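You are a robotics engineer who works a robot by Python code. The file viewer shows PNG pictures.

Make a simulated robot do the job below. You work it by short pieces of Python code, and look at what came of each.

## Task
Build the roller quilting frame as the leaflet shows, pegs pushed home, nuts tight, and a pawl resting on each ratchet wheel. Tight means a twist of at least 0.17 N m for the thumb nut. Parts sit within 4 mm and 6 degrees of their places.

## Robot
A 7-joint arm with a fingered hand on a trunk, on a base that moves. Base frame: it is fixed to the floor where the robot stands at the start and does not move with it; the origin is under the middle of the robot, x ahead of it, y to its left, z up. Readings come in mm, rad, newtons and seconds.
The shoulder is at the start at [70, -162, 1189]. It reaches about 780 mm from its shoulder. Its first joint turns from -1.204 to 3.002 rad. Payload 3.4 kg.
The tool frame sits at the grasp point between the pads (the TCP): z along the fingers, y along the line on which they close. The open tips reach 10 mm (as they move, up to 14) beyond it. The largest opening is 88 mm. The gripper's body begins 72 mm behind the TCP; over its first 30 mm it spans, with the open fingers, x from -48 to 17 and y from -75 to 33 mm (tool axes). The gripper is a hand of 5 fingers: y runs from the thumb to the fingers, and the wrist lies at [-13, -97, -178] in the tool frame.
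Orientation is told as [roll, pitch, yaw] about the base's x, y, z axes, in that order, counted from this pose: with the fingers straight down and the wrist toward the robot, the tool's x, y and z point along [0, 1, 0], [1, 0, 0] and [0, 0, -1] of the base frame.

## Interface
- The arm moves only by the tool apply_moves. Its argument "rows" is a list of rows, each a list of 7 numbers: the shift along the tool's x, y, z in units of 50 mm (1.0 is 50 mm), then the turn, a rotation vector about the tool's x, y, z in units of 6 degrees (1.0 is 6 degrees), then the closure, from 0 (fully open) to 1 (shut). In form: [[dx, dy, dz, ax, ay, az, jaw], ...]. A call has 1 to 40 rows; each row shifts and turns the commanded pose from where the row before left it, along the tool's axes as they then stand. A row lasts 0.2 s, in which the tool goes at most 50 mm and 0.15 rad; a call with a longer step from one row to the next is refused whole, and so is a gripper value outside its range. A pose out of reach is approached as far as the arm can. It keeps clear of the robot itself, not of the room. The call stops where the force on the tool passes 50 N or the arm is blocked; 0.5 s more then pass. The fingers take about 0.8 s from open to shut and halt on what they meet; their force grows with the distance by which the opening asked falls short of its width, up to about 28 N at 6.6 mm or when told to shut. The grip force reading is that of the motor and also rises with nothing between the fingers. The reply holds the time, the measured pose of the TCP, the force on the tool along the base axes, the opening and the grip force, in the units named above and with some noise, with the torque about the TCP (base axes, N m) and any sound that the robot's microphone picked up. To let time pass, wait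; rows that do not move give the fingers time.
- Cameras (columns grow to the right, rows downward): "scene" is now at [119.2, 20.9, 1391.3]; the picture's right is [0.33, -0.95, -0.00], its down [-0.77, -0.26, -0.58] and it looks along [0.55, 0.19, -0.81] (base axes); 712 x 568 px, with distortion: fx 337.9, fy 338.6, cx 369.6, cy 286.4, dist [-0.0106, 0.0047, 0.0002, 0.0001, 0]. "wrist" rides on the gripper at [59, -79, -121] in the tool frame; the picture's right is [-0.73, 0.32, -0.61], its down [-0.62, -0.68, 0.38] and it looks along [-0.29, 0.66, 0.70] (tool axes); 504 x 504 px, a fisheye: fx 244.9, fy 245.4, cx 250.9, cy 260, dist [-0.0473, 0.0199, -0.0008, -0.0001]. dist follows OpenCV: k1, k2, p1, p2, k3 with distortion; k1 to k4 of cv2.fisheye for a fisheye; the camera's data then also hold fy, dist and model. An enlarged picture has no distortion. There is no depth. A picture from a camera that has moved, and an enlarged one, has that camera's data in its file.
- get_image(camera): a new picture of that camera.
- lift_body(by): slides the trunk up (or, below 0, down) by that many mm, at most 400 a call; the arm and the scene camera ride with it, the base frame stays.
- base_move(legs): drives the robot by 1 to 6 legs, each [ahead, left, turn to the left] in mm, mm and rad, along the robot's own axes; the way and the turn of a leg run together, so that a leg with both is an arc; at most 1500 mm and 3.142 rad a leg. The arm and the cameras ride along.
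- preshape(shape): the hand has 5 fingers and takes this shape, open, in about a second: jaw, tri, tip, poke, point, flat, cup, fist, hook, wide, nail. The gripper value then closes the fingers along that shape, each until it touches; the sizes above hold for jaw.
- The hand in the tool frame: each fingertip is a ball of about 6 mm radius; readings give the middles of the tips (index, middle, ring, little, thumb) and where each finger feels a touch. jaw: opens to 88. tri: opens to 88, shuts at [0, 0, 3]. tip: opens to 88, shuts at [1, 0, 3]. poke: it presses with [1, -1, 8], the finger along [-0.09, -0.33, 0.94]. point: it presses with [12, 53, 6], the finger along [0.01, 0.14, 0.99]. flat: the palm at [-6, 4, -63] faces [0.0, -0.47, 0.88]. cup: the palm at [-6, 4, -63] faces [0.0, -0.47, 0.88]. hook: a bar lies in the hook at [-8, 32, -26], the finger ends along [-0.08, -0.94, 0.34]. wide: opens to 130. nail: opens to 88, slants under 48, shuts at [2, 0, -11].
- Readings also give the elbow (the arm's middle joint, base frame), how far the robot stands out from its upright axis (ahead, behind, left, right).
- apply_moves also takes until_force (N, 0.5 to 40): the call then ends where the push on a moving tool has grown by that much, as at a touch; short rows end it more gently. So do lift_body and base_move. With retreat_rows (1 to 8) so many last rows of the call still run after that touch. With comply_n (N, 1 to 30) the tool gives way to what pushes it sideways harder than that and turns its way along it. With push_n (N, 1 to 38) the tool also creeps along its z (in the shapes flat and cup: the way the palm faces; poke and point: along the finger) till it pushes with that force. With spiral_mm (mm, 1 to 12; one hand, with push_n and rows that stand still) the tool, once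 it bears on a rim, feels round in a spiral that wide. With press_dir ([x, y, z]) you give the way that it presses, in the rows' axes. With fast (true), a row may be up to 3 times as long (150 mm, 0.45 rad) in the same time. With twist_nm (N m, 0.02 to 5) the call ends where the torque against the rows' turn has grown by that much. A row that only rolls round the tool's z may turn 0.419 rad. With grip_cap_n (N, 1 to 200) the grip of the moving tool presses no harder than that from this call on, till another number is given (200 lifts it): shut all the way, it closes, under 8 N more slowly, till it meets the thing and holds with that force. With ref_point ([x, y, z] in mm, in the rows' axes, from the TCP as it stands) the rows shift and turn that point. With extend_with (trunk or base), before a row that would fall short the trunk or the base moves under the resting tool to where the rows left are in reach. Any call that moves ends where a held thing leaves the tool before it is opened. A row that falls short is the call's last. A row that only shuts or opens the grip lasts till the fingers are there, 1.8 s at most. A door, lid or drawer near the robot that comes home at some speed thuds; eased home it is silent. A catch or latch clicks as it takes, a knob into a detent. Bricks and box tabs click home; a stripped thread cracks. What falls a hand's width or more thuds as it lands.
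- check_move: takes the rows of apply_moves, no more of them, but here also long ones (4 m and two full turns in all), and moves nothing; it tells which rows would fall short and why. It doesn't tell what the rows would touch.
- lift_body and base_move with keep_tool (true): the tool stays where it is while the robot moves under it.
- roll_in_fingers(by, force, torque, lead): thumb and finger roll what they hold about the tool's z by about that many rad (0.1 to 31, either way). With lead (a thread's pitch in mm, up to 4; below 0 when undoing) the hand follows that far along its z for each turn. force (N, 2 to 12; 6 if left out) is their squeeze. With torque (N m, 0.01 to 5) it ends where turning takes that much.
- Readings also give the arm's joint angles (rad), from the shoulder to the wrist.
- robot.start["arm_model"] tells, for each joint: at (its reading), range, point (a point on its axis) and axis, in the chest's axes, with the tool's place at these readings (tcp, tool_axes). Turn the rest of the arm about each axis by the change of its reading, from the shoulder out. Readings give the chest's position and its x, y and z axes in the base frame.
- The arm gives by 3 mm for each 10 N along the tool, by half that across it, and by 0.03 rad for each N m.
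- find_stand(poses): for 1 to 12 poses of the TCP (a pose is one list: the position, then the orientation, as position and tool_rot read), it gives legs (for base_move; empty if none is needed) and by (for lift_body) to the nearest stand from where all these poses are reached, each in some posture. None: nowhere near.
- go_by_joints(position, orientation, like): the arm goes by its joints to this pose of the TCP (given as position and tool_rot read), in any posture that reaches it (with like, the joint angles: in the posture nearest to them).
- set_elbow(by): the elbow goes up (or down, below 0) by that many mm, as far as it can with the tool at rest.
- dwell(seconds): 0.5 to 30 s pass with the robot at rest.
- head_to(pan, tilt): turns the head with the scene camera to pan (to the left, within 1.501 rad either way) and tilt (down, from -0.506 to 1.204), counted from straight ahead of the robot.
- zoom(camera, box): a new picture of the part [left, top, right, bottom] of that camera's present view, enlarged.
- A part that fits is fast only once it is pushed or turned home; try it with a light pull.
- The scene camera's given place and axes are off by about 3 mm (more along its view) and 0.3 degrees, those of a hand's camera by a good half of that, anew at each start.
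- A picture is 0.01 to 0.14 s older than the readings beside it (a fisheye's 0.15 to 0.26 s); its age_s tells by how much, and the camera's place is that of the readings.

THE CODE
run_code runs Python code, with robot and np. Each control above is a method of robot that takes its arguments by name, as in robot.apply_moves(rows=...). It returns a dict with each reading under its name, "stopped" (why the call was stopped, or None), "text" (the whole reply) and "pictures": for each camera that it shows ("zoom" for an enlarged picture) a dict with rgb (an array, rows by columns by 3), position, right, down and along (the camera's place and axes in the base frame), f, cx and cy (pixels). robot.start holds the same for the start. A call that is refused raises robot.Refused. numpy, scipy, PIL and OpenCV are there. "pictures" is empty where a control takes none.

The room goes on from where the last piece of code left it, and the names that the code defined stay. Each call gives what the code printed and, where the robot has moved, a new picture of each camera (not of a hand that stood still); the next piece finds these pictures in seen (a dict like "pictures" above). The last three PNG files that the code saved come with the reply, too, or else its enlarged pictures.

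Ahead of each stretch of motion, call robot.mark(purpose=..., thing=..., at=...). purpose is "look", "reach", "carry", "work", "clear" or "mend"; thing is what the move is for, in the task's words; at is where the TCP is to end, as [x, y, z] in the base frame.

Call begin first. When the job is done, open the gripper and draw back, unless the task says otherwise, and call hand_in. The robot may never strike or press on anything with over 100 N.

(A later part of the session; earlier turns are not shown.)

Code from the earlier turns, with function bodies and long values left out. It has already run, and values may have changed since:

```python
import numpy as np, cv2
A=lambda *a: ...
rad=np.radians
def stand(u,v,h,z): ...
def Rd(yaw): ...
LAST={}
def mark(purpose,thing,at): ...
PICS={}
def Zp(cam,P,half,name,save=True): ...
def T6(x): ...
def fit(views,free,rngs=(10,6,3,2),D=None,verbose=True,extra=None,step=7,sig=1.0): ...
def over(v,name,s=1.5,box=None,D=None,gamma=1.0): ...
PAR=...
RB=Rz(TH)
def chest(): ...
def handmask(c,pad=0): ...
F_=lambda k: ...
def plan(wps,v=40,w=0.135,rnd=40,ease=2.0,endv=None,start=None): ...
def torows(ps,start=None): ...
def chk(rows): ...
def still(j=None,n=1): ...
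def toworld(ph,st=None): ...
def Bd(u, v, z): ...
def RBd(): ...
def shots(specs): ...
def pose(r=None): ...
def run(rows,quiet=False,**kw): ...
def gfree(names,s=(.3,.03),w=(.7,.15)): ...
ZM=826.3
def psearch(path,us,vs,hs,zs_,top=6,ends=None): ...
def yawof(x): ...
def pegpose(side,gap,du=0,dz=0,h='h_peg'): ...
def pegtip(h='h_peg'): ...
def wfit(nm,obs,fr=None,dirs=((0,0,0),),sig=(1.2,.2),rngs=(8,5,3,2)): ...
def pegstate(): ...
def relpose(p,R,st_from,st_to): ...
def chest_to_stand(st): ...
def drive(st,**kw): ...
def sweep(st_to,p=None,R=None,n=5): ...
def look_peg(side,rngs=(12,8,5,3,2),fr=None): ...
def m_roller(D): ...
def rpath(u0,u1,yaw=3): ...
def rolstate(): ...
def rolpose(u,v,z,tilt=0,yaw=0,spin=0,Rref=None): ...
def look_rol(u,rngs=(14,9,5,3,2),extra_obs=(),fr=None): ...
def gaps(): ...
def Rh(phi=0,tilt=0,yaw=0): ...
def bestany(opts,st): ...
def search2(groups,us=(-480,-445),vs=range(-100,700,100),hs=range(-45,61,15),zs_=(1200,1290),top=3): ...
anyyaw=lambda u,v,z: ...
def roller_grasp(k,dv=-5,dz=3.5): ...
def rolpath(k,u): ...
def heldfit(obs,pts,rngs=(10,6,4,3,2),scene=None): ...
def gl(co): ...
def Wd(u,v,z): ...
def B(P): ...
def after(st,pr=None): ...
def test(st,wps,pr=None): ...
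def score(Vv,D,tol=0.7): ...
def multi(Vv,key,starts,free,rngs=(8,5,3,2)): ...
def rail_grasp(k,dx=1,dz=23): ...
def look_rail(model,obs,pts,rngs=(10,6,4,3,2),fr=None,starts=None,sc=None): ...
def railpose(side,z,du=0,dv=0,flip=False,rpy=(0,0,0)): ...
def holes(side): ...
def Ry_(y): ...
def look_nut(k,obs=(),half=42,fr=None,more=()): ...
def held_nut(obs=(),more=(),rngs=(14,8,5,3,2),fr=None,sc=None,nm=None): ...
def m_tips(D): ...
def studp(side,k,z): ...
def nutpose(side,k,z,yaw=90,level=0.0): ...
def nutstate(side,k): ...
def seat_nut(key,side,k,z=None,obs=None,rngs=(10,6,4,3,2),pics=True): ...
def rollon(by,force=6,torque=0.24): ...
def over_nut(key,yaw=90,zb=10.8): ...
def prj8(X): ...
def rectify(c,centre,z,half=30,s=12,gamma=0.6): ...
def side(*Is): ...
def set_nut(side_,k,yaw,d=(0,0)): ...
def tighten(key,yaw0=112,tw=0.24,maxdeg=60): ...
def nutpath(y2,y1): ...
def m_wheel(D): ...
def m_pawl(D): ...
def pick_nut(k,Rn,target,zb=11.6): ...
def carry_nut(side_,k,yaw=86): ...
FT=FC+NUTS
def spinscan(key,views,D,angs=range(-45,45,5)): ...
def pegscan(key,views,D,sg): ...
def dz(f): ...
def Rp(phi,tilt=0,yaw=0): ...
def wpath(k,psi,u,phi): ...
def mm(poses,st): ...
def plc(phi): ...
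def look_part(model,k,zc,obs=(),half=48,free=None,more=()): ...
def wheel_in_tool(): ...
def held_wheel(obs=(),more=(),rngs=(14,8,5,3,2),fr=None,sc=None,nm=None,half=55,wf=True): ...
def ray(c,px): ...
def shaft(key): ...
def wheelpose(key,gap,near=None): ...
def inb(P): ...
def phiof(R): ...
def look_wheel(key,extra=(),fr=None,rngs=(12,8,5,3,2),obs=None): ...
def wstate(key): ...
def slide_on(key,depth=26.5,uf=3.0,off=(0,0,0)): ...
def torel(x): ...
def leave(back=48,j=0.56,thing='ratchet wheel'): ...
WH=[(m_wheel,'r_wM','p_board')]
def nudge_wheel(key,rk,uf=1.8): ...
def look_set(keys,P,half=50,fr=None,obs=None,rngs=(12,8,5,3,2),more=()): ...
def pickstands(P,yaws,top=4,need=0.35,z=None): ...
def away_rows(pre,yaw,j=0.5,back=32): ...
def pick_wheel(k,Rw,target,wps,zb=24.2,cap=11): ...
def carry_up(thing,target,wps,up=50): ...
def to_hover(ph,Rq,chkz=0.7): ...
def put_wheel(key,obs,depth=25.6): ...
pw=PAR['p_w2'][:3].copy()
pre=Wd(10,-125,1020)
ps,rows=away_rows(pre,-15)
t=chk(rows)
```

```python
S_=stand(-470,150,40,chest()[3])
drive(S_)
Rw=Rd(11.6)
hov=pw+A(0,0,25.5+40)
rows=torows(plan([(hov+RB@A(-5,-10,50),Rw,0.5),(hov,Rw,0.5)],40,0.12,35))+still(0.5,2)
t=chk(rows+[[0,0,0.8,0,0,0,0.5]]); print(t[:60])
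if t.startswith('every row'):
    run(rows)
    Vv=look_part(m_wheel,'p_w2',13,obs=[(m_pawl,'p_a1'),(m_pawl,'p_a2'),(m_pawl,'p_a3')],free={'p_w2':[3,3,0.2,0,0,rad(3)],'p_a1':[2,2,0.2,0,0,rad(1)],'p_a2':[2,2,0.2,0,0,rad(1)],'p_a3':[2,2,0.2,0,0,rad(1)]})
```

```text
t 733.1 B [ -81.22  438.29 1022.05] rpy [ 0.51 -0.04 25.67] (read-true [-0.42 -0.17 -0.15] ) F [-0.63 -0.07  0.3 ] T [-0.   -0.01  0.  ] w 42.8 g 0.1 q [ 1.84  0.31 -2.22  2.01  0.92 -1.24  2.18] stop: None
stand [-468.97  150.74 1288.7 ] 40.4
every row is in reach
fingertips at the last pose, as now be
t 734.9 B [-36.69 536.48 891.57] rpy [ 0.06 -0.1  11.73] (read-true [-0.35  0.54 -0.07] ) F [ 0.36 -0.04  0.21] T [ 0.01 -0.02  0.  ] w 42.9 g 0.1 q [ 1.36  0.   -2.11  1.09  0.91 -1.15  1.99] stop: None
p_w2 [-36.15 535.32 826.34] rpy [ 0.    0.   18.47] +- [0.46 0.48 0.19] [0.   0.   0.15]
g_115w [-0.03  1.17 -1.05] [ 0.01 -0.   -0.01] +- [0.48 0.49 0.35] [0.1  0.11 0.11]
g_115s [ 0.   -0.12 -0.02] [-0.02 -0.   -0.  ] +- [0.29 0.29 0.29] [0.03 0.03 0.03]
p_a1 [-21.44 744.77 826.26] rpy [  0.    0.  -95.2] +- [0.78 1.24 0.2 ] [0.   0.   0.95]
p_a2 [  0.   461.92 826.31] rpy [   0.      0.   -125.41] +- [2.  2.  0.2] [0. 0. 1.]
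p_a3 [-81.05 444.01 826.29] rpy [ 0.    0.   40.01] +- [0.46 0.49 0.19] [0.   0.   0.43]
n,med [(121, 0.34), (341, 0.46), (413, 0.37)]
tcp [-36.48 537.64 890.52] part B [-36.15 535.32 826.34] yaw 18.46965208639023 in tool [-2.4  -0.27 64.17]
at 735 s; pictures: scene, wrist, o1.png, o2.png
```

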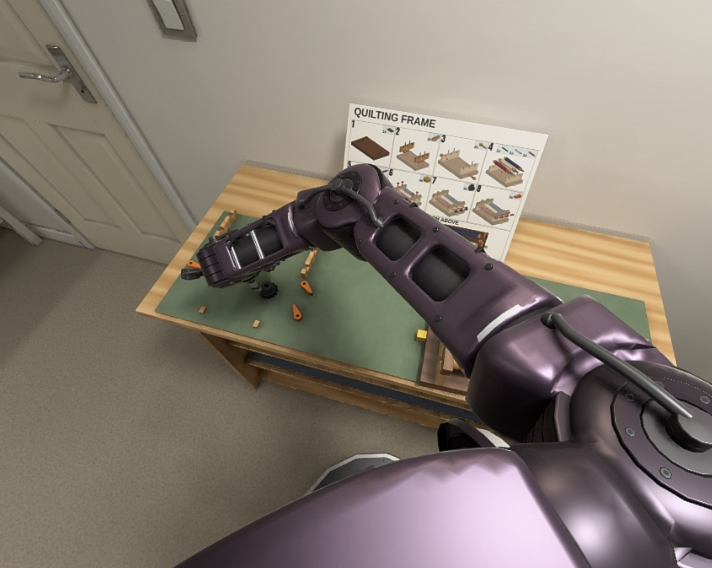

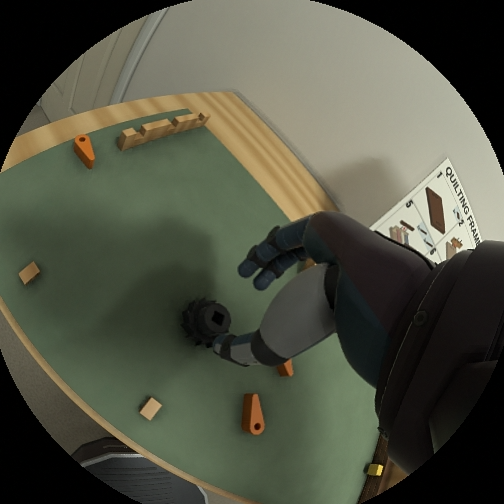

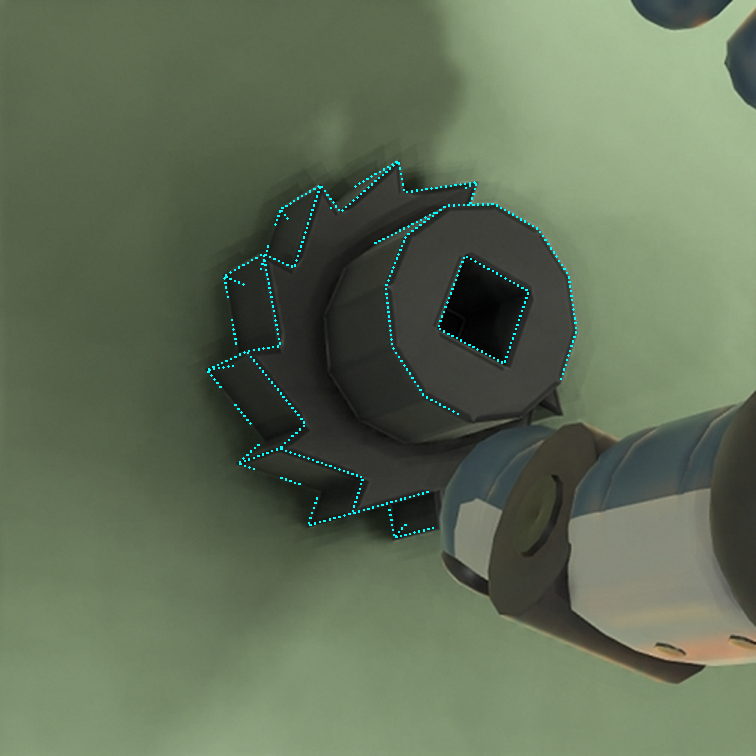

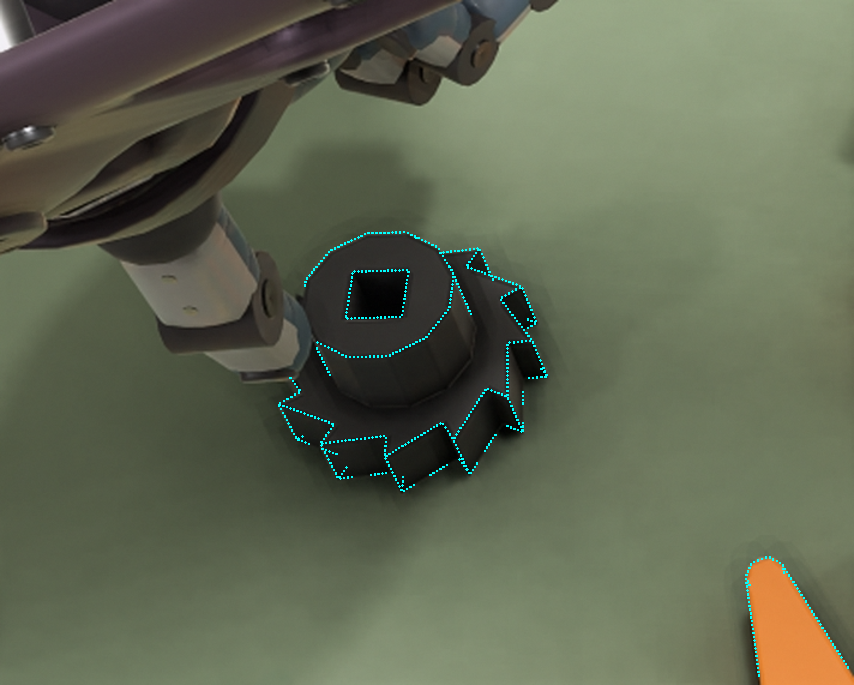

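```python
ok=pick_wheel('p_w2',Rw,Bd(66.6,-159,50),[(Wd(-70,440,1020),Rd(30),1)],zb=25.5,cap=13)
if ok:
    Vv=held_wheel()
    S_=stand(-472,-90,0,chest()[3])
    path=[(Bd(60,-215,150),Rp(-86,35)),(Bd(66,-222,50.2),Rp(-86)),(Bd(66,-159,50.2),Rp(-86))]
    t=test(S_,path); print(sweep(S_),t[:200])
```

```text
t 737.8 B [-35.24 535.56 851.85] rpy [ 0.02 -0.02 11.62] (read-true [ 0.34 -0.94 -0.25] ) F [-0.03  0.29  0.21] T [-0.01  0.   -0.02] w 16.8 g 9.3 q [ 1.24 -0.02 -2.08  0.95  0.83 -1.1   1.95] stop: None
    {'touch': [[4.4, 9.6, 3.0], [-6.0, 7.8, 3.6], None, None, [0.1, -13.7, 1.9]]}
[[8.1, 12.8, 3.0], [-7.3, 12.0, 3.8], [-20.9, -5.6, -47.6], [-30.3, -7.4, -53.8], [-0.1, -17.0, 1.9]]
face centre in tool [-0.06 -0.95 25.51] axis leans to x,y (deg) [-0.02 -0.02] hole spin about tool z -6.9
t 740.1 B [ -69.8   439.31 1021.09] rpy [-0.07 -0.02 30.01] (read-true [-0.37 -0.19  1.11] ) F [ 0.63  0.07 -0.5 ] T [-0.02  0.02  0.  ] w 15.3 g 13.2 q [ 1.73  0.42 -2.1   1.99  0.85 -1.28  1.99] stop: None
    {'touch': [[6.6, 9.0, 2.5], [-6.2, 9.2, 2.2], None, None, [-0.2, -13.1, 1.8]]}
[[8.0, 11.3, 2.9], [-7.3, 12.0, 3.8], [-21.3, -3.6, -55.0], [-31.7, -3.6, -58.8], [-0.1, -17.0, 1.9]]
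h_wh [-0.13 -2.22 25.27 -2.34 -2.12 -0.05] +- [0.12 0.17 0.35 0.   0.   0.01]
g_116w [0.34 0.9  0.57] [ 0.02 -0.01 -0.02] +- [0.5  0.53 0.72] [0.12 0.12 0.11]
g_116s [-0.03 -0.08 -0.05] [-0.01  0.01 -0.  ] +- [0.29 0.29 0.29] [0.03 0.03 0.03]
n,med [(59, 0.52), (298, 0.42), (249, 0.39)]
face centre in tool [-0.13 -2.22 25.27] axis leans to x,y (deg) [-1.83 -0.43] hole spin about tool z -5.5
[([-469.0, 151.0], [-69.0, 440.0, 1022.0]), ([-456.0, 104.0], [-20.0, 334.0, 1022.0]), ([-449.0, 55.0], [15.0, 221.0, 1022.0]), ([-450.0, 6.0], [33.0, 105.0, 1022.0]), ([-458.0, -43.0], [34.0, -13.0, 1022.0]), ([-472.0, -90.0], [19.0, -129.0, 1022.0])] every row is in reach
fingertips at the last pose, as now bent (base frame): [[460.0, 506.0, 912.0], [460.0, 505.0, 897.0], [498.0, 458.0, 884.0], [501.0, 456.0, 874.0], [444.0, 481.0, 906.0]]
at 740 s; pictures: scene, wrist, o1.png, o2.png
```

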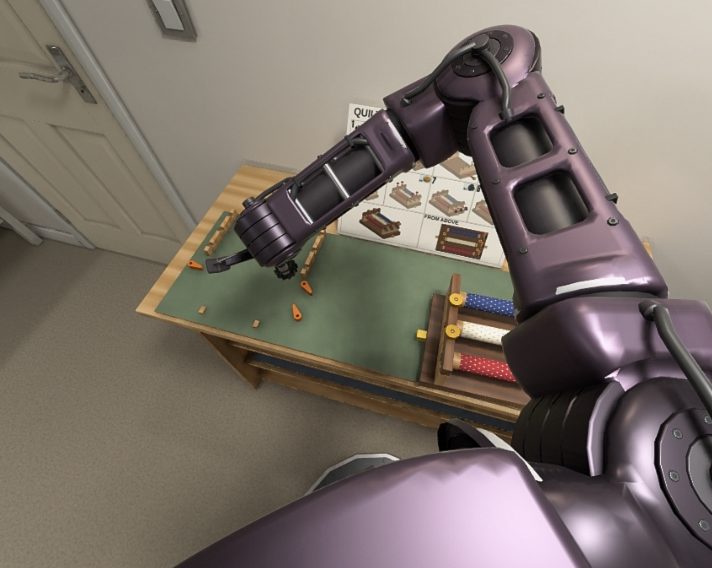

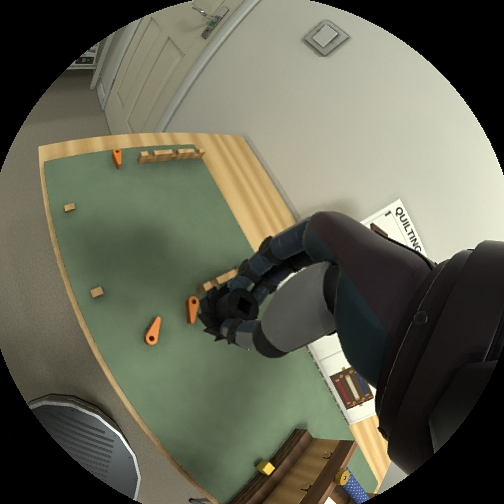

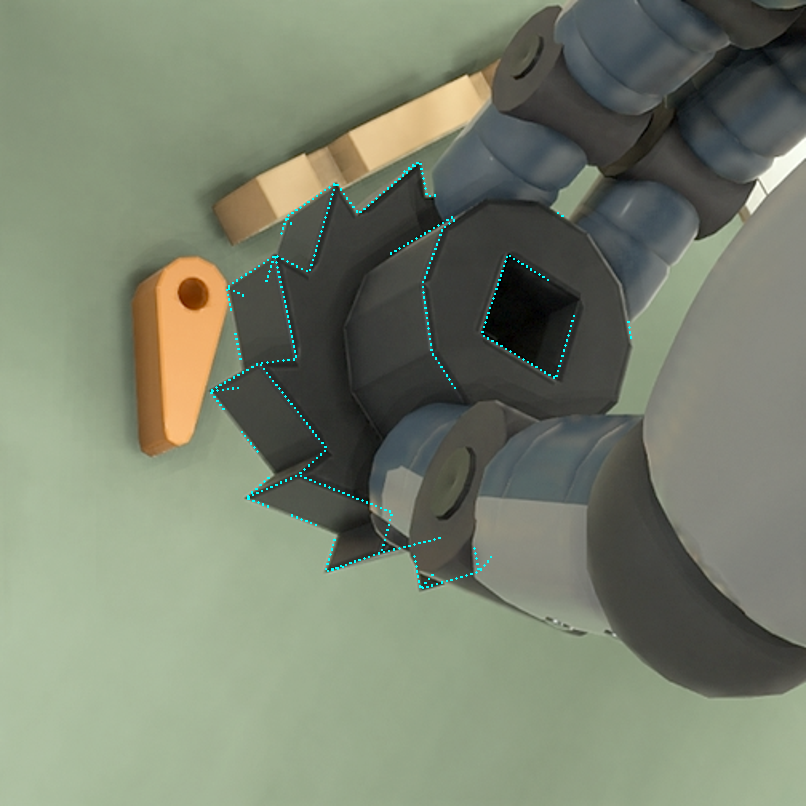

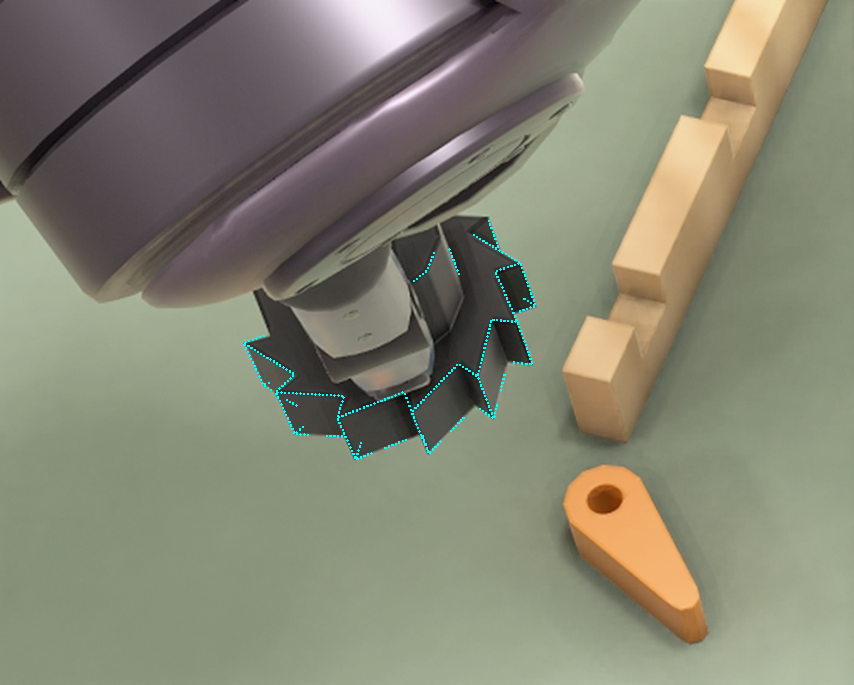

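```python
def refit_frame():
    nm=shots([('scene',Bd(0,0,40),120),('scene',Bd(0,-150,45),58),('wrist',None,0)])
    for k in nm: handmask(PICS[k],2)
    Vv=[(PICS[k],FT+WH) for k in nm]
    fit(Vv,{'p_board':[4,4,0.3,0,0,rad(1)],**gfree(nm,w=(1,0.12))},rngs=(14,8,5,3,2),step=6)
    over(Vv[1],'o3',s=1.2)
drive(S_)
refit_frame()
ph,Rq=wheelpose('r_blue',34); print(inb(ph),phiof(Rq),inb(shaft('r_blue')[0]))
mark('carry','ratchet wheel',wheelpose('r_blue',-25)[0])
if to_hover(ph,Rq):
    Vv,nm=look_wheel('r_blue',obs=FT+WH)
```

```text
t 742.5 B [  20.59 -128.68 1021.27] rpy [ -0.1    0.04 -10.42] (read-true [0.33 0.25 0.13] ) F [-0.62 -0.48 -0.7 ] T [ 0.01 -0.    0.  ] w 14.9 g 13.4 q [ 1.73  0.41 -2.09  1.99  0.85 -1.28  1.99] stop: None
    {'touch': [[5.9, 8.9, 3.7], [-5.5, 7.7, 2.9], None, None, [1.2, -13.0, 1.9]]}
stand [-472.78  -89.48 1289.9 ] -0.0
p_board [-42.18   7.72 855.4 ] rpy [0.   0.   2.99] +- [0.4  0.39 0.24] [0.   0.   0.04]
g_117s [-0.02  0.25 -0.23] [-0.01  0.    0.02] +- [0.29 0.29 0.24] [0.02 0.03 0.03]
g_117w [ 0.19 -2.81  1.07] [-0.06  0.01 -0.03] +- [0.46 0.47 0.62] [0.11 0.11 0.09]
n,med [(1044, 0.48), (887, 0.52), (372, 0.33)]
[  68.56 -217.65   49.1 ] -84.54979420438717 [  66.61 -158.37   49.97]
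[[56.0, -141.0, 166.0], [56.0, -146.0, 165.0], [57.0, -154.0, 164.0], [57.0, -164.0, 162.0], [58.0, -173.0, 161.0], [59.0, -182.0, 160.0], [59.0, -191.0, 157.0], [60.0, -198.0, 154.0], [61.0, -204.0, 150.0], [62.0, -211.0, 143.0], [63.0, -216.0, 133.0], [65.0, -219.0, 121.0], [66.0, -221.0, 108.0], [67.0, -222.0, 95.0], [68.0, -222.0, 86.0], [69.0, -221.0, 66.0], [69.0, -218.0, 54.0], [69.0, -218.0, 49.0]]
20 every row is in reach
fingertips at the last pose, as now bent (base frame): [[668.0, -41.0, 914.0],
t 746.5 B [  36.28 -207.16  904.25] rpy [91.97  5.41  2.58] (read-true [-1.46  0.02 -0.25] ) F [ 0.16  0.39 -0.3 ] T [ 0.03 -0.04 -0.01] w 14.9 g 13.1 q [ 0.8   0.63 -1.76  0.84  0.68  1.02  2.13] stop: None
    {'touch': [[5.9, 9.2, 3.6], [-7.1, 8.1, 3.0], None, None, [-0.1, -11.8, 1.9]]}
[471.5, -366.8, 1098.0] [[8.0, 11.3, 2.9], [-8.3, 11.0, 3.0], [-21.3, -3.6, -55.0], [-31.7, -3.6, -58.8], [0.1, -16.4, 2.3]]
h_wh [-0.25 -2.23 25.62 -2.3  -2.15 -0.05] +- [0.07 0.08 0.13 0.   0.   0.  ]
p_board [-41.85   7.57 855.34] rpy [0.   0.   2.94] +- [0.37 0.37 0.18] [0.   0.   0.04]
r_blue [66.45  2.06 50.02  0.    0.01  0.  ] +- [0.08 0.11 0.1  0.   0.01 0.  ]
g_118w [ 1.18 -2.31 -1.29] [ 0.02 -0.14 -0.1 ] +- [0.37 0.4  0.21] [0.05 0.04 0.06]
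g_118s [-0.14  0.22  0.25] [ 0.01 -0.01  0.02] +- [0.28 0.28 0.25] [0.03 0.02 0.03]
n,med [(699, 0.54), (643, 0.6), (646, 0.39), (1420, 0.43), (1043, 0.49)]
face centre in tool [-0.25 -2.23 25.62] axis leans to x,y (deg) [-1.48 -0.85] hole spin about tool z -3.6
face - tip (u,v,z) [ -0.87 -37.47  -1.57] axis leans u,z (deg) [-0.35  0.56] spin wheel - shaft 1.3
at 747 s; pictures: scene, wrist, o3.png, o1.png, o2.png
```

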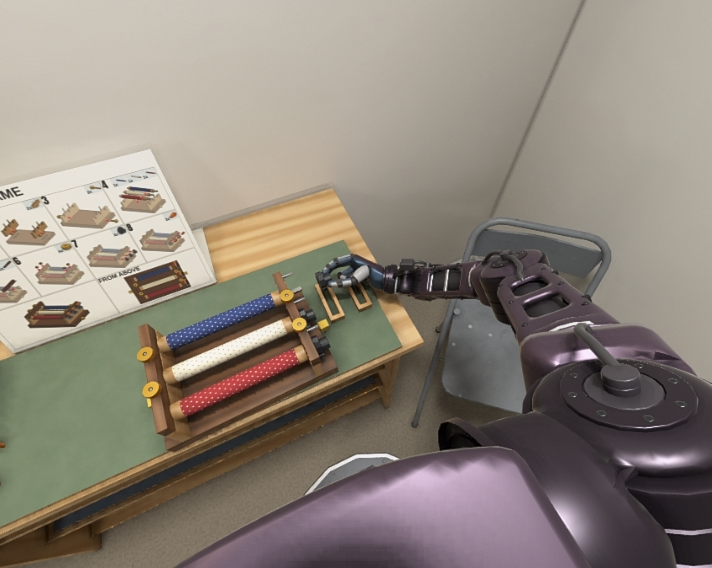

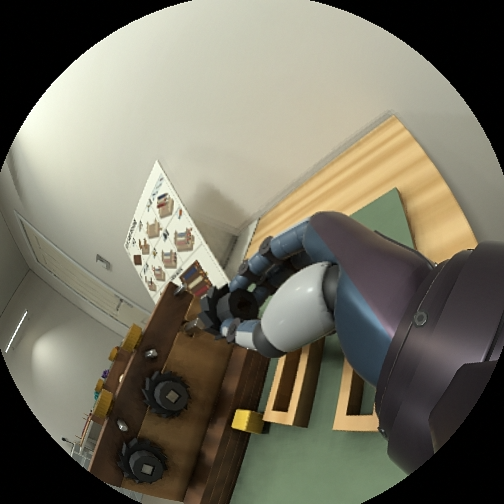

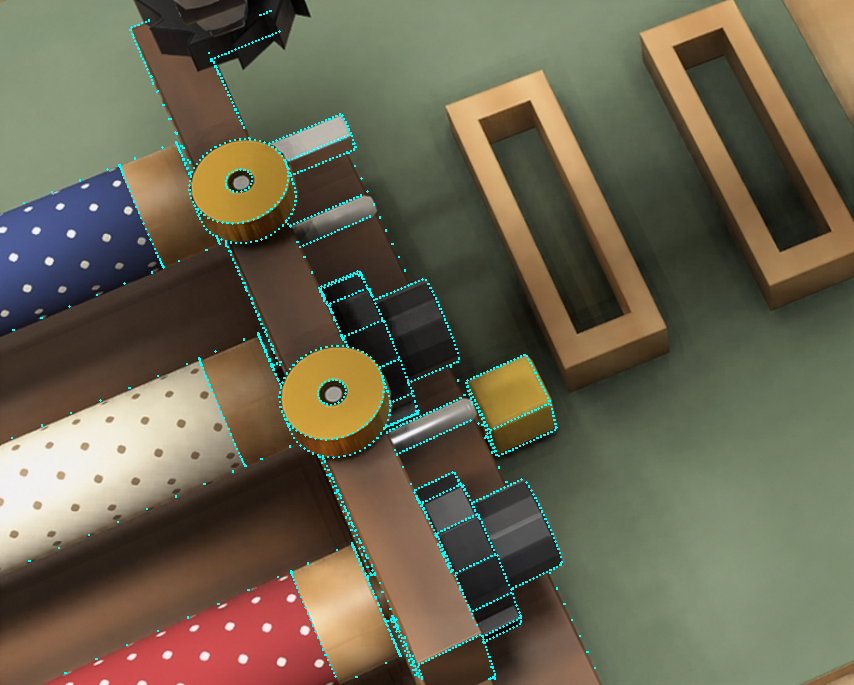

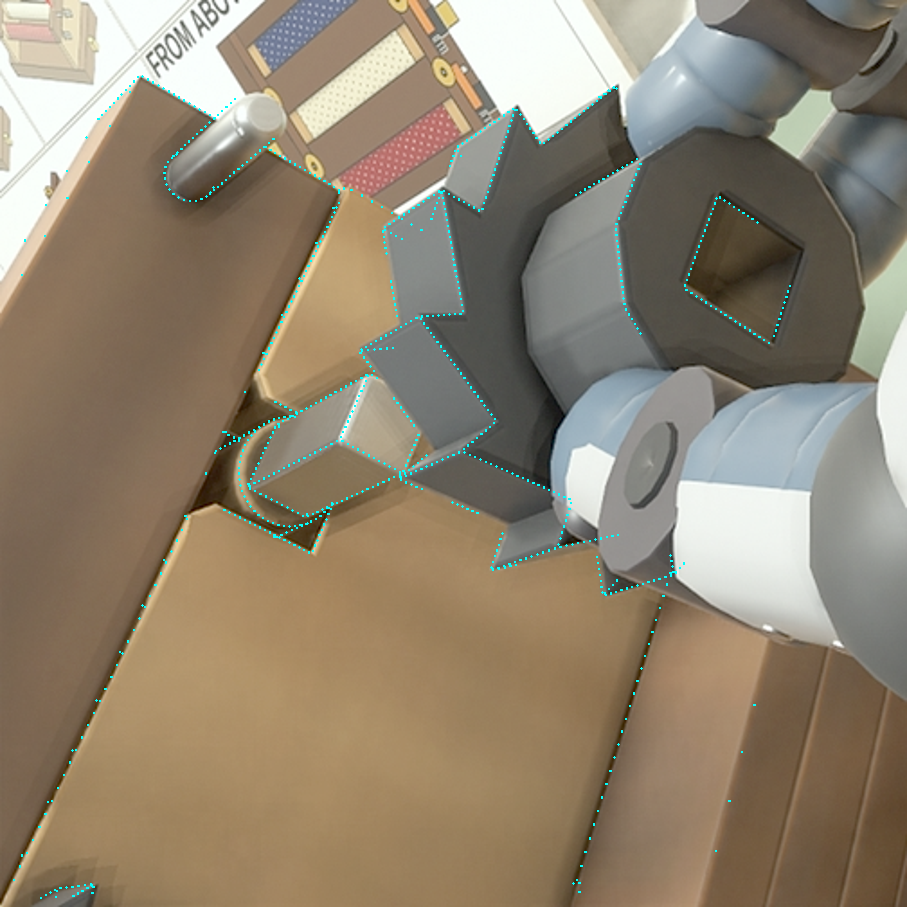

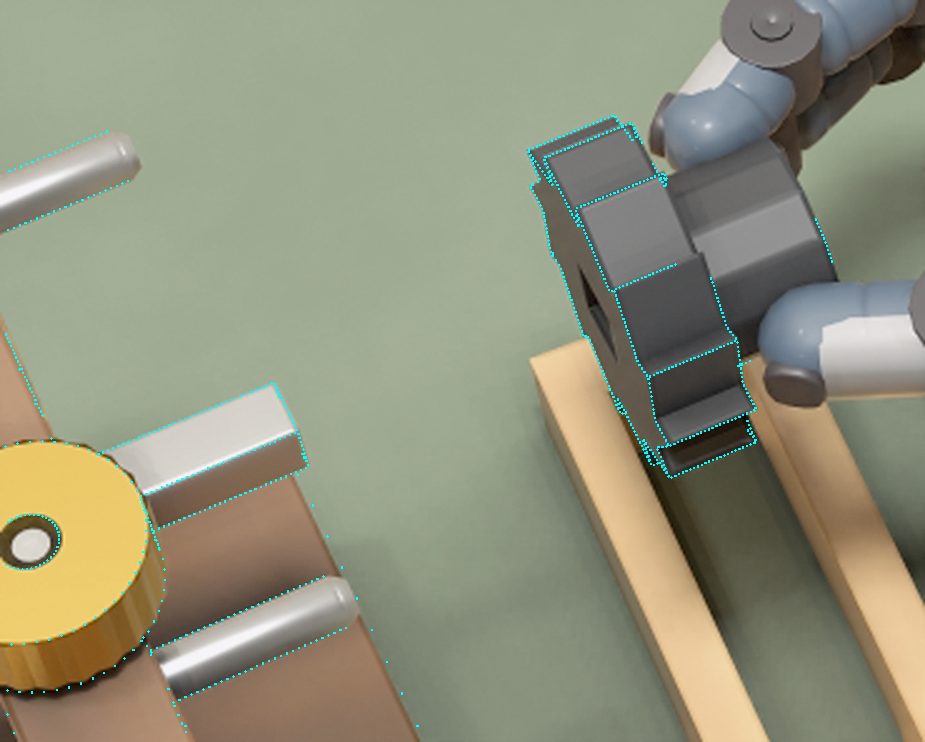

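```python
c=Zp('wrist',Bd(0,-168,-10),30,'pegside',False); c['grp']=PICS[nm[0]]['grp']
if 'wg' in PICS[nm[0]]: c['wg']=PICS[nm[0]]['wg']
c['st']=PICS[nm[0]]['st']
Ipeg=over((c,FT),'o3',s=1.6,gamma=0.7)
res=put_wheel('r_blue',FT+WH)
print(inb(T6(toworld(PAR['h_wh']))[0]))
Ipeg.save('o3.png')
```

```text
t 748.2 B [  35.8  -172.34  906.51] rpy [91.44  4.41  1.99] (read-true [0.01 0.09 0.39] ) F [ 0.13  0.15 -0.21] T [ 0.01 -0.01  0.01] w 14.9 g 12.8 q [ 0.79  0.62 -1.71  0.95  0.7   0.91  2.03] stop: None
    {'touch': [[5.8, 8.3, 2.6], [-6.5, 7.9, 3.3], None, None, [-0.5, -12.3, 1.6]]}
h_wh [-0.33 -2.02 25.88 -2.3  -2.15 -0.05] +- [0.06 0.07 0.12 0.   0.   0.  ]
p_board [-41.72   7.61 855.3 ] rpy [0.   0.   2.89] +- [0.36 0.37 0.18] [0.   0.   0.04]
r_blue [66.48  2.   50.06  0.    0.    0.  ] +- [0.08 0.06 0.11 0.   0.01 0.  ]
g_119w [ 1.08 -2.66 -1.51] [-0.13 -0.06 -0.05] +- [0.36 0.39 0.2 ] [0.05 0.04 0.06]
g_119s [-0.11  0.23  0.21] [ 0.01 -0.01  0.02] +- [0.28 0.28 0.24] [0.03 0.02 0.03]
n,med [(749, 0.5), (500, 0.65), (872, 0.34), (1424, 0.42), (1131, 0.48)]
face centre in tool [-0.33 -2.02 25.88] axis leans to x,y (deg) [-1.46 -1.  ] hole spin about tool z -3.8
face - tip (u,v,z) [ 0.66 -2.62  0.05] axis leans u,z (deg) [-0.04 -0.09] spin wheel - shaft 0.4
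face - tip (u,v,z) [ 0.66 -2.62  0.05] axis leans u,z (deg) [-0.04 -0.09] spin wheel - shaft 0.4
face - tip (u,v,z) [ 0.66 -2.62  0.05] axis leans u,z (deg) [-0.04 -0.09] spin wheel - shaft 0.4
t 751.4 B [  34.29 -146.87  905.11] rpy [91.37  3.94  1.92] (read-true [0.72 0.77 1.19] ) F [0.41 0.01 0.4 ] T [0.01 0.01 0.02] w 15.6 g 12.9 q [ 0.77  0.59 -1.68  1.    0.72  0.84  1.97] stop: None
    {'touch': [[5.1, 9.4, 2.4], [-4.9, 8.7, 4.1], None, None, [-0.4, -12.4, 1.1]]}
face - tip (u,v,z) [ 0.09 25.75  0.16] axis leans u,z (deg) [-0.03 -0.03] spin wheel - shaft -0.0
h_wh [-0.05 -2.55 25.72 -2.29 -2.11 -0.04] +- [0.06 0.07 0.11 0.   0.   0.  ]
p_board [-41.6    7.33 855.23] rpy [0.   0.   2.92] +- [0.35 0.36 0.18] [0.   0.   0.04]
r_blue [66.47  2.09 50.06  0.    0.    0.  ] +- [0.13 0.05 0.14 0.   0.05 0.  ]
g_120w [ 0.55 -1.34 -0.52] [-0.21 -0.14 -0.09] +- [0.35 0.39 0.19] [0.05 0.04 0.07]
g_120s [-0.07  0.14  0.21] [-0.   -0.02  0.01] +- [0.28 0.28 0.24] [0.02 0.02 0.03]
n,med [(728, 0.5), (426, 0.54), (808, 0.43), (1322, 0.45), (1091, 0.45)]
face centre in tool [-0.05 -2.55 25.72] axis leans to x,y (deg) [-0.   -2.39] hole spin about tool z -4.8
face - tip (u,v,z) [-0.37 24.31 -0.08] axis leans u,z (deg) [-1.2   1.28] spin wheel - shaft -1.1
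[  66.11 -133.55   49.98]
at 752 s; pictures: scene, wrist, o1.png, o2.png, o3.png
```

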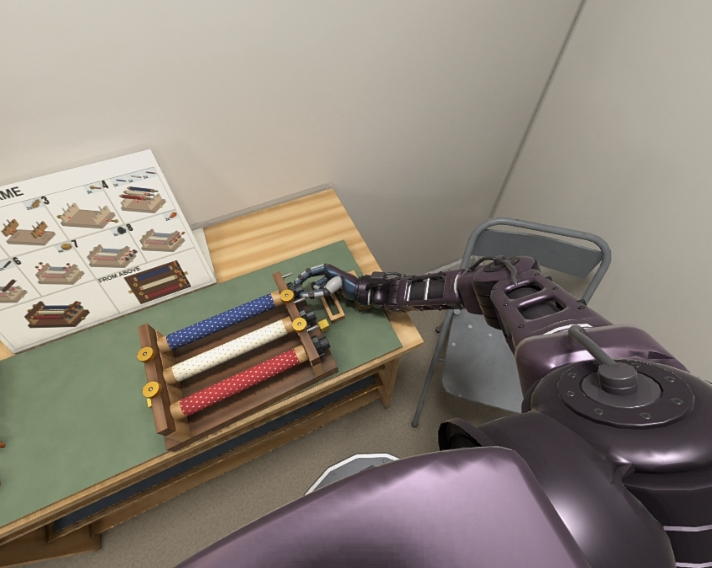

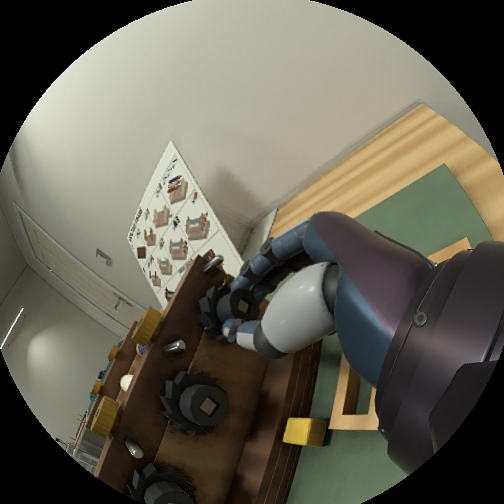

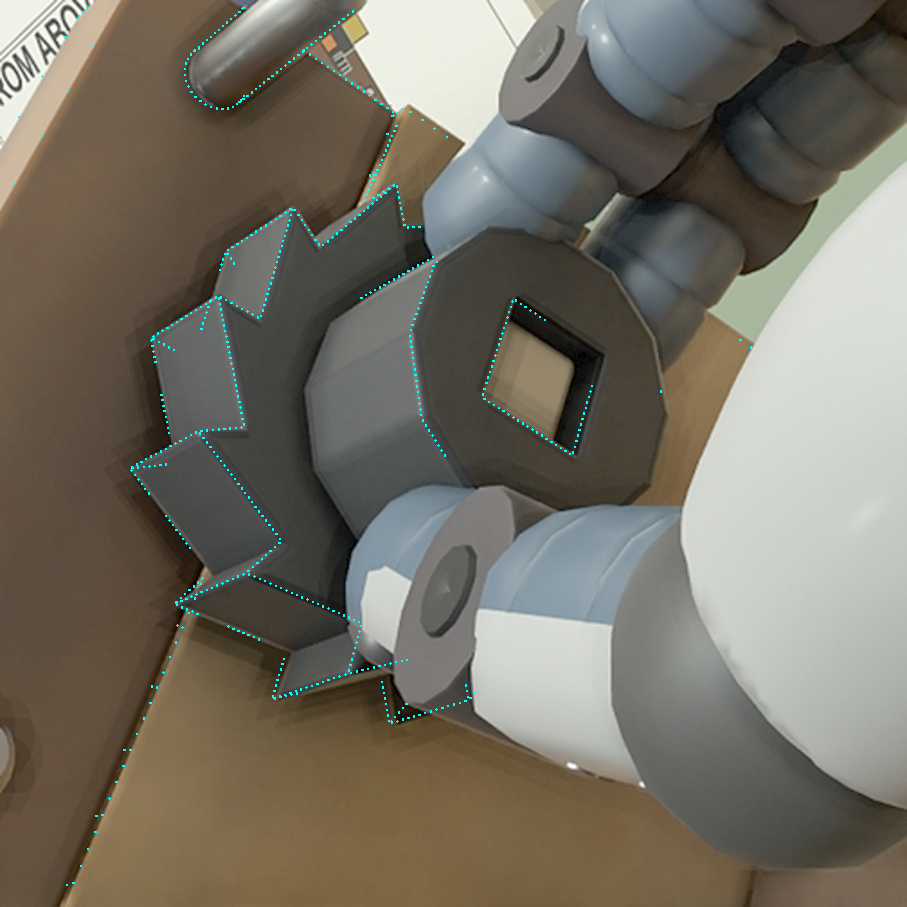

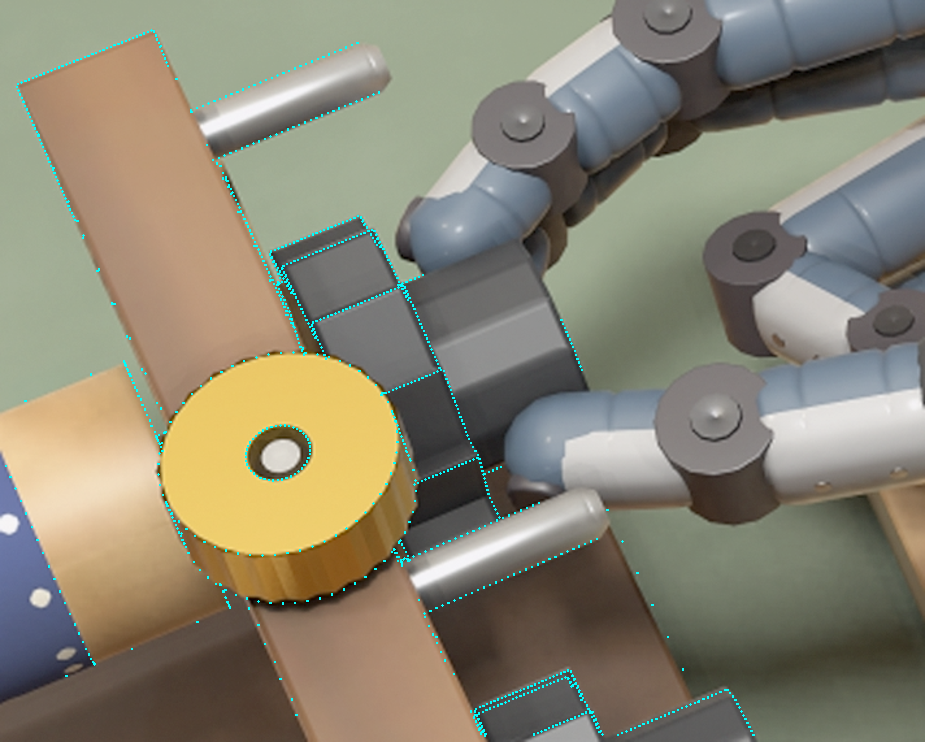

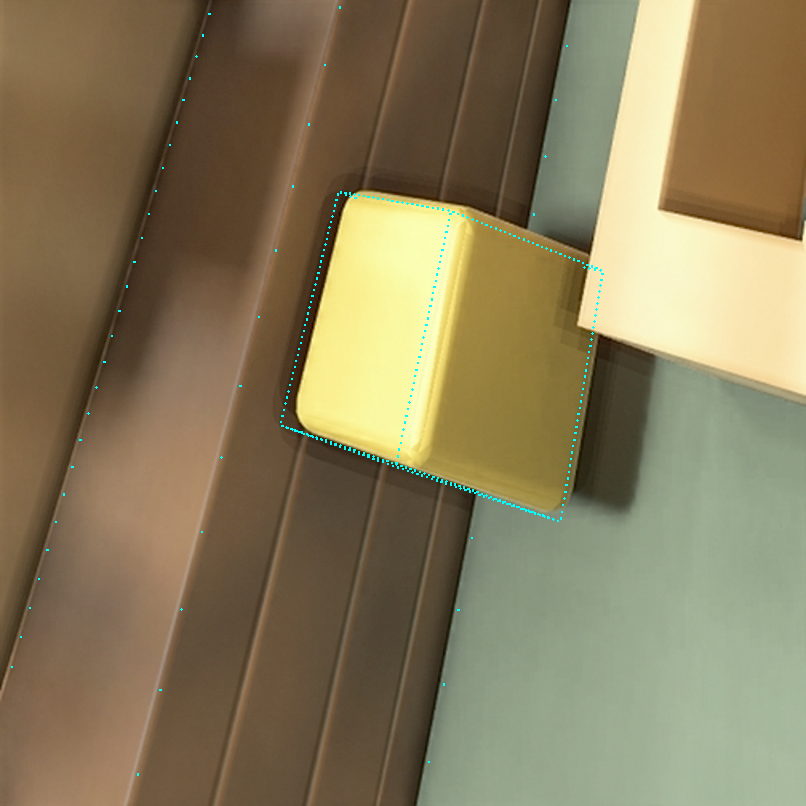

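```python
PAR['r_wF']=torel(toworld(PAR['h_wh'])); WH.append((m_wheel,'r_wF','p_board'))
mark('clear','ratchet wheel',pose()[0]-RBd()@A(0,32,0))
run(still(1,2)+still(0.58,1),grip_cap_n=2.5); print(LAST['fingertips'])
Vv,nm=look_set(['r_wF','r_wM','r_wN'],Bd(66,-150,50),more=[('wrist',Bd(0,-145,50),50),('scene',Bd(-40,-150,50),30)])
over(Vv[3],'o3',s=1.3,gamma=0.7)
```

```text
t 753.4 B [  34.56 -148.06  904.7 ] rpy [91.14  3.87  1.83] (read-true [0.4  2.18 1.3 ] ) F [ 0.07 -0.17  0.27] T [-0.01  0.02 -0.03] w 36.6 g 0.1 q [ 0.77  0.59 -1.68  1.    0.72  0.84  1.97] stop: None
[[8.9, 25.4, 2.9], [-6.7, 25.3, 3.3], [-20.9, -6.4, -47.3], [-30.1, -6.9, -52.0], [-0.5, -25.6, 3.6]]
p_board [-41.49   6.98 855.11] rpy [0.   0.   2.94] +- [0.33 0.35 0.18] [0.   0.   0.03]
g_121w [ 0.35  0.06 -0.76] [-0.02 -0.02  0.06] +- [0.33 0.37 0.18] [0.03 0.04 0.05]
g_121s [-0.05  0.02  0.33] [-0.02 -0.02 -0.  ] +- [0.28 0.28 0.22] [0.02 0.02 0.03]
r_wF [  65.98 -133.41   49.61    1.57    0.      0.01] +- [0.07 0.05 0.07 0.   0.   0.  ]
r_wM [   0.85 -133.16   49.44    1.55    0.23   -0.24] +- [0.05 0.05 0.06 0.   0.   0.  ]
r_wN [ -65.   -133.96   49.51    1.56    0.01    0.02] +- [0.07 0.06 0.1  0.   0.   0.  ]
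n,med [(737, 0.53), (476, 0.54), (775, 0.41), (1332, 0.46), (1102, 0.48), (669, 0.56), (1123, 0.49)]
at 753 s; pictures: scene, wrist, o1.png, o2.png, o3.png
```

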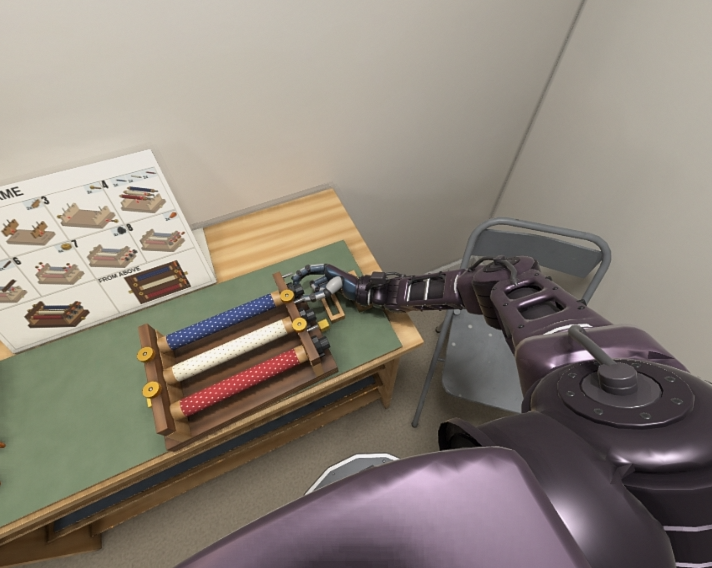

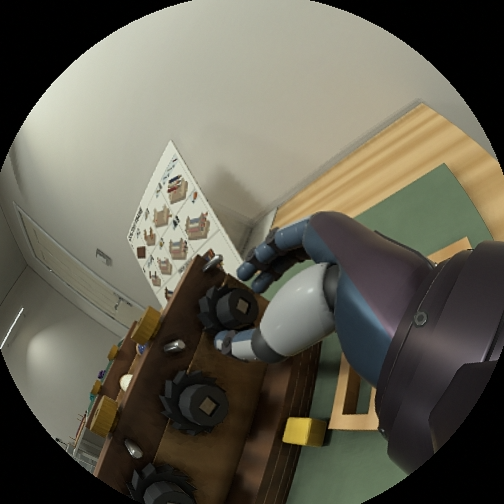

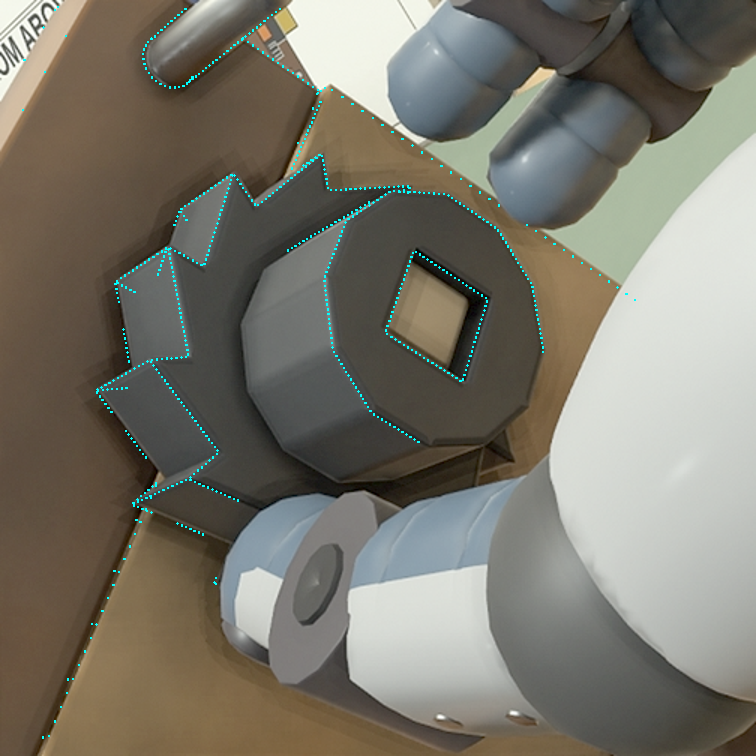

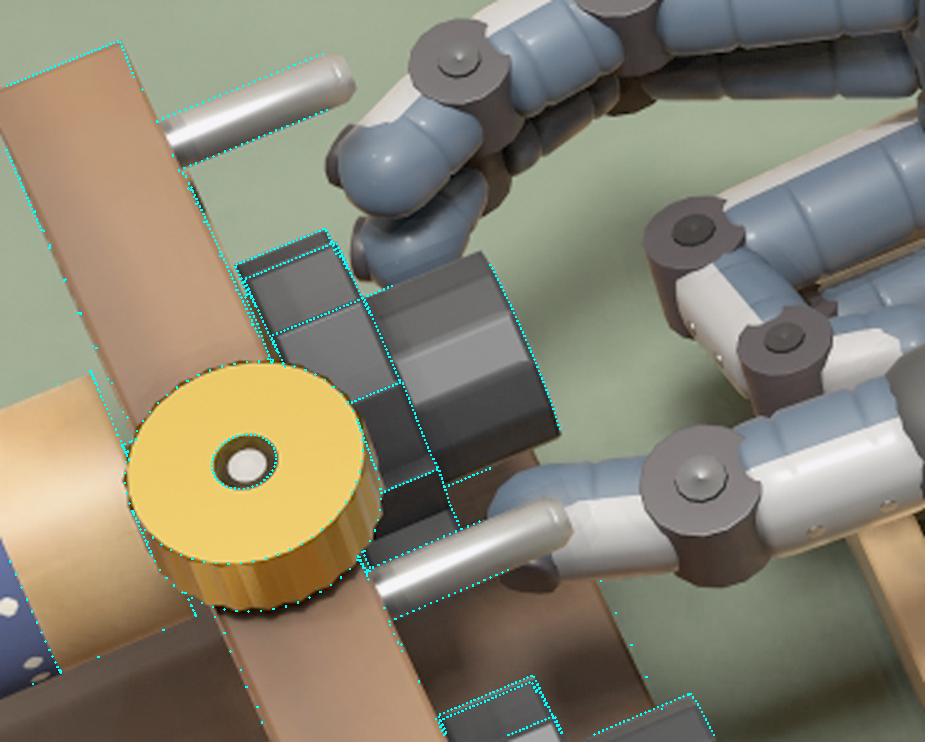

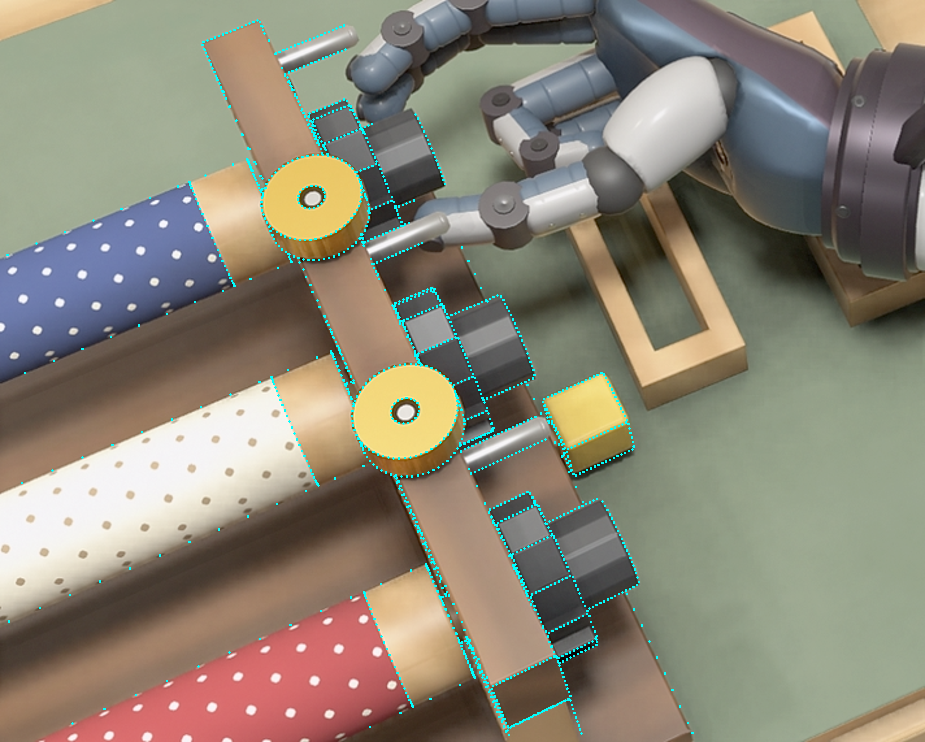

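```python
print([k for k in PICS if k.startswith('s116') or k.startswith('s115')])
cs=F_('s116_2'); cw=F_('s116_1')
def rayc(c,px):
    d=A(c['right'])*(px[0]-c['cx'])/c['f']+A(c['down'])*(px[1]-c['cy'])/c['f']+A(c['along']); return A(c['position']),d/np.linalg.norm(d)
def onz(c,px,z,s):
    o,d=rayc(c,(A(px)+0.5)/s-0.5); return B(o+d*(z-o[2])/d[2])
print('bottom corners',onz(cs,(581,433),ZM,1.2),onz(cs,(626,442),ZM,1.2))
for h in (16,18,20,22,24,26): print(h,onz(cs,(564,369),ZM+h,1.2),onz(cs,(609,379),ZM+h,1.2),onz(cs,(588,317),ZM+h,1.2),onz(cs,(634,324),ZM+h,1.2))
print('eye',onz(cs,(604,498),ZM+12.7,1.2),'tip',onz(cs,(688,608),ZM+12.7,1.2))
for k,y in (('p_a1',84.8),('p_a2',54.6),('p_a3',-49.9)):
    P=PAR[k][:3]+A(0,0,13); out=[]
    for z in (1288,1220):
      for u in (-460,-500):
        for v in range(-90,800,40):
            for h in range(-30,71,10):
                m=mm([(P,Rd(y)),(P+A(0,0,60),Rd(y))],(u,v,h,z))
                if m>0.2: out.append((round(float(np.hypot(u+472,v+90)/250+abs(h)/45-1.5*min(m,0.6)+(z!=1288)*0.5),2),(u,v,h,z),round(float(m),2)))
    out.sort(); print(k,out[:6])
```

```text
['s115_0', 's115_1', 's115_2', 's116_0', 's116_1', 's116_2']
bottom corners [ 20.18 477.33 826.3 ] [ 20.7  467.91 826.3 ]
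16 [ 24.09 479.7  842.3 ] [ 24.36 470.3  842.3 ] [ 37.11 479.97 842.3 ] [ 38.09 470.57 842.3 ]
18 [ 22.89 478.84 844.3 ] [ 23.16 469.47 844.3 ] [ 35.87 479.11 844.3 ] [ 36.85 469.74 844.3 ]
20 [ 21.69 477.98 846.3 ] [ 21.96 468.65 846.3 ] [ 34.63 478.25 846.3 ] [ 35.61 468.91 846.3 ]
22 [ 20.5  477.13 848.3 ] [ 20.76 467.82 848.3 ] [ 33.39 477.39 848.3 ] [ 34.37 468.08 848.3 ]
24 [ 19.3  476.27 850.3 ] [ 19.56 466.99 850.3 ] [ 32.16 476.53 850.3 ] [ 33.13 467.25 850.3 ]
26 [ 18.1  475.41 852.3 ] [ 18.37 466.16 852.3 ] [ 30.92 475.67 852.3 ] [ 31.89 466.42 852.3 ]
eye [ -0.02 461.98 839.  ] tip [-18.75 437.17 839.  ]
p_a1 [(1.76, (-460, 350, 40, 1288), 0.6), (1.81, (-460, 310, 50, 1288), 0.7), (1.85, (-500, 430, 30, 1288), 0.6), (1.85, (-460, 390, 30, 1288), 0.49), (1.85, (-460, 430, 30, 1288), 0.65), (1.86, (-460, 470, 20, 1288), 0.55)]
p_a2 [(0.65, (-460, 70, 40, 1288), 0.59), (0.69, (-460, 30, 50, 1288), 0.68), (0.7, (-500, 30, 50, 1288), 0.62), (0.73, (-500, 150, 30, 1288), 0.61), (0.73, (-460, 150, 30, 1288), 0.64), (0.74, (-500, 70, 40, 1288), 0.53)]
p_a3 [(3.19, (-500, 790, 0, 1288), 0.22), (3.37, (-500, 790, 10, 1288), 0.25), (3.37, (-460, 790, 10, 1288), 0.25), (3.39, (-500, 670, 30, 1288), 0.22), (3.39, (-500, 790, -10, 1288), 0.24), (3.4, (-500, 750, 20, 1288), 0.27)]
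at 753 s; pictures: none, as the robot has not moved
```

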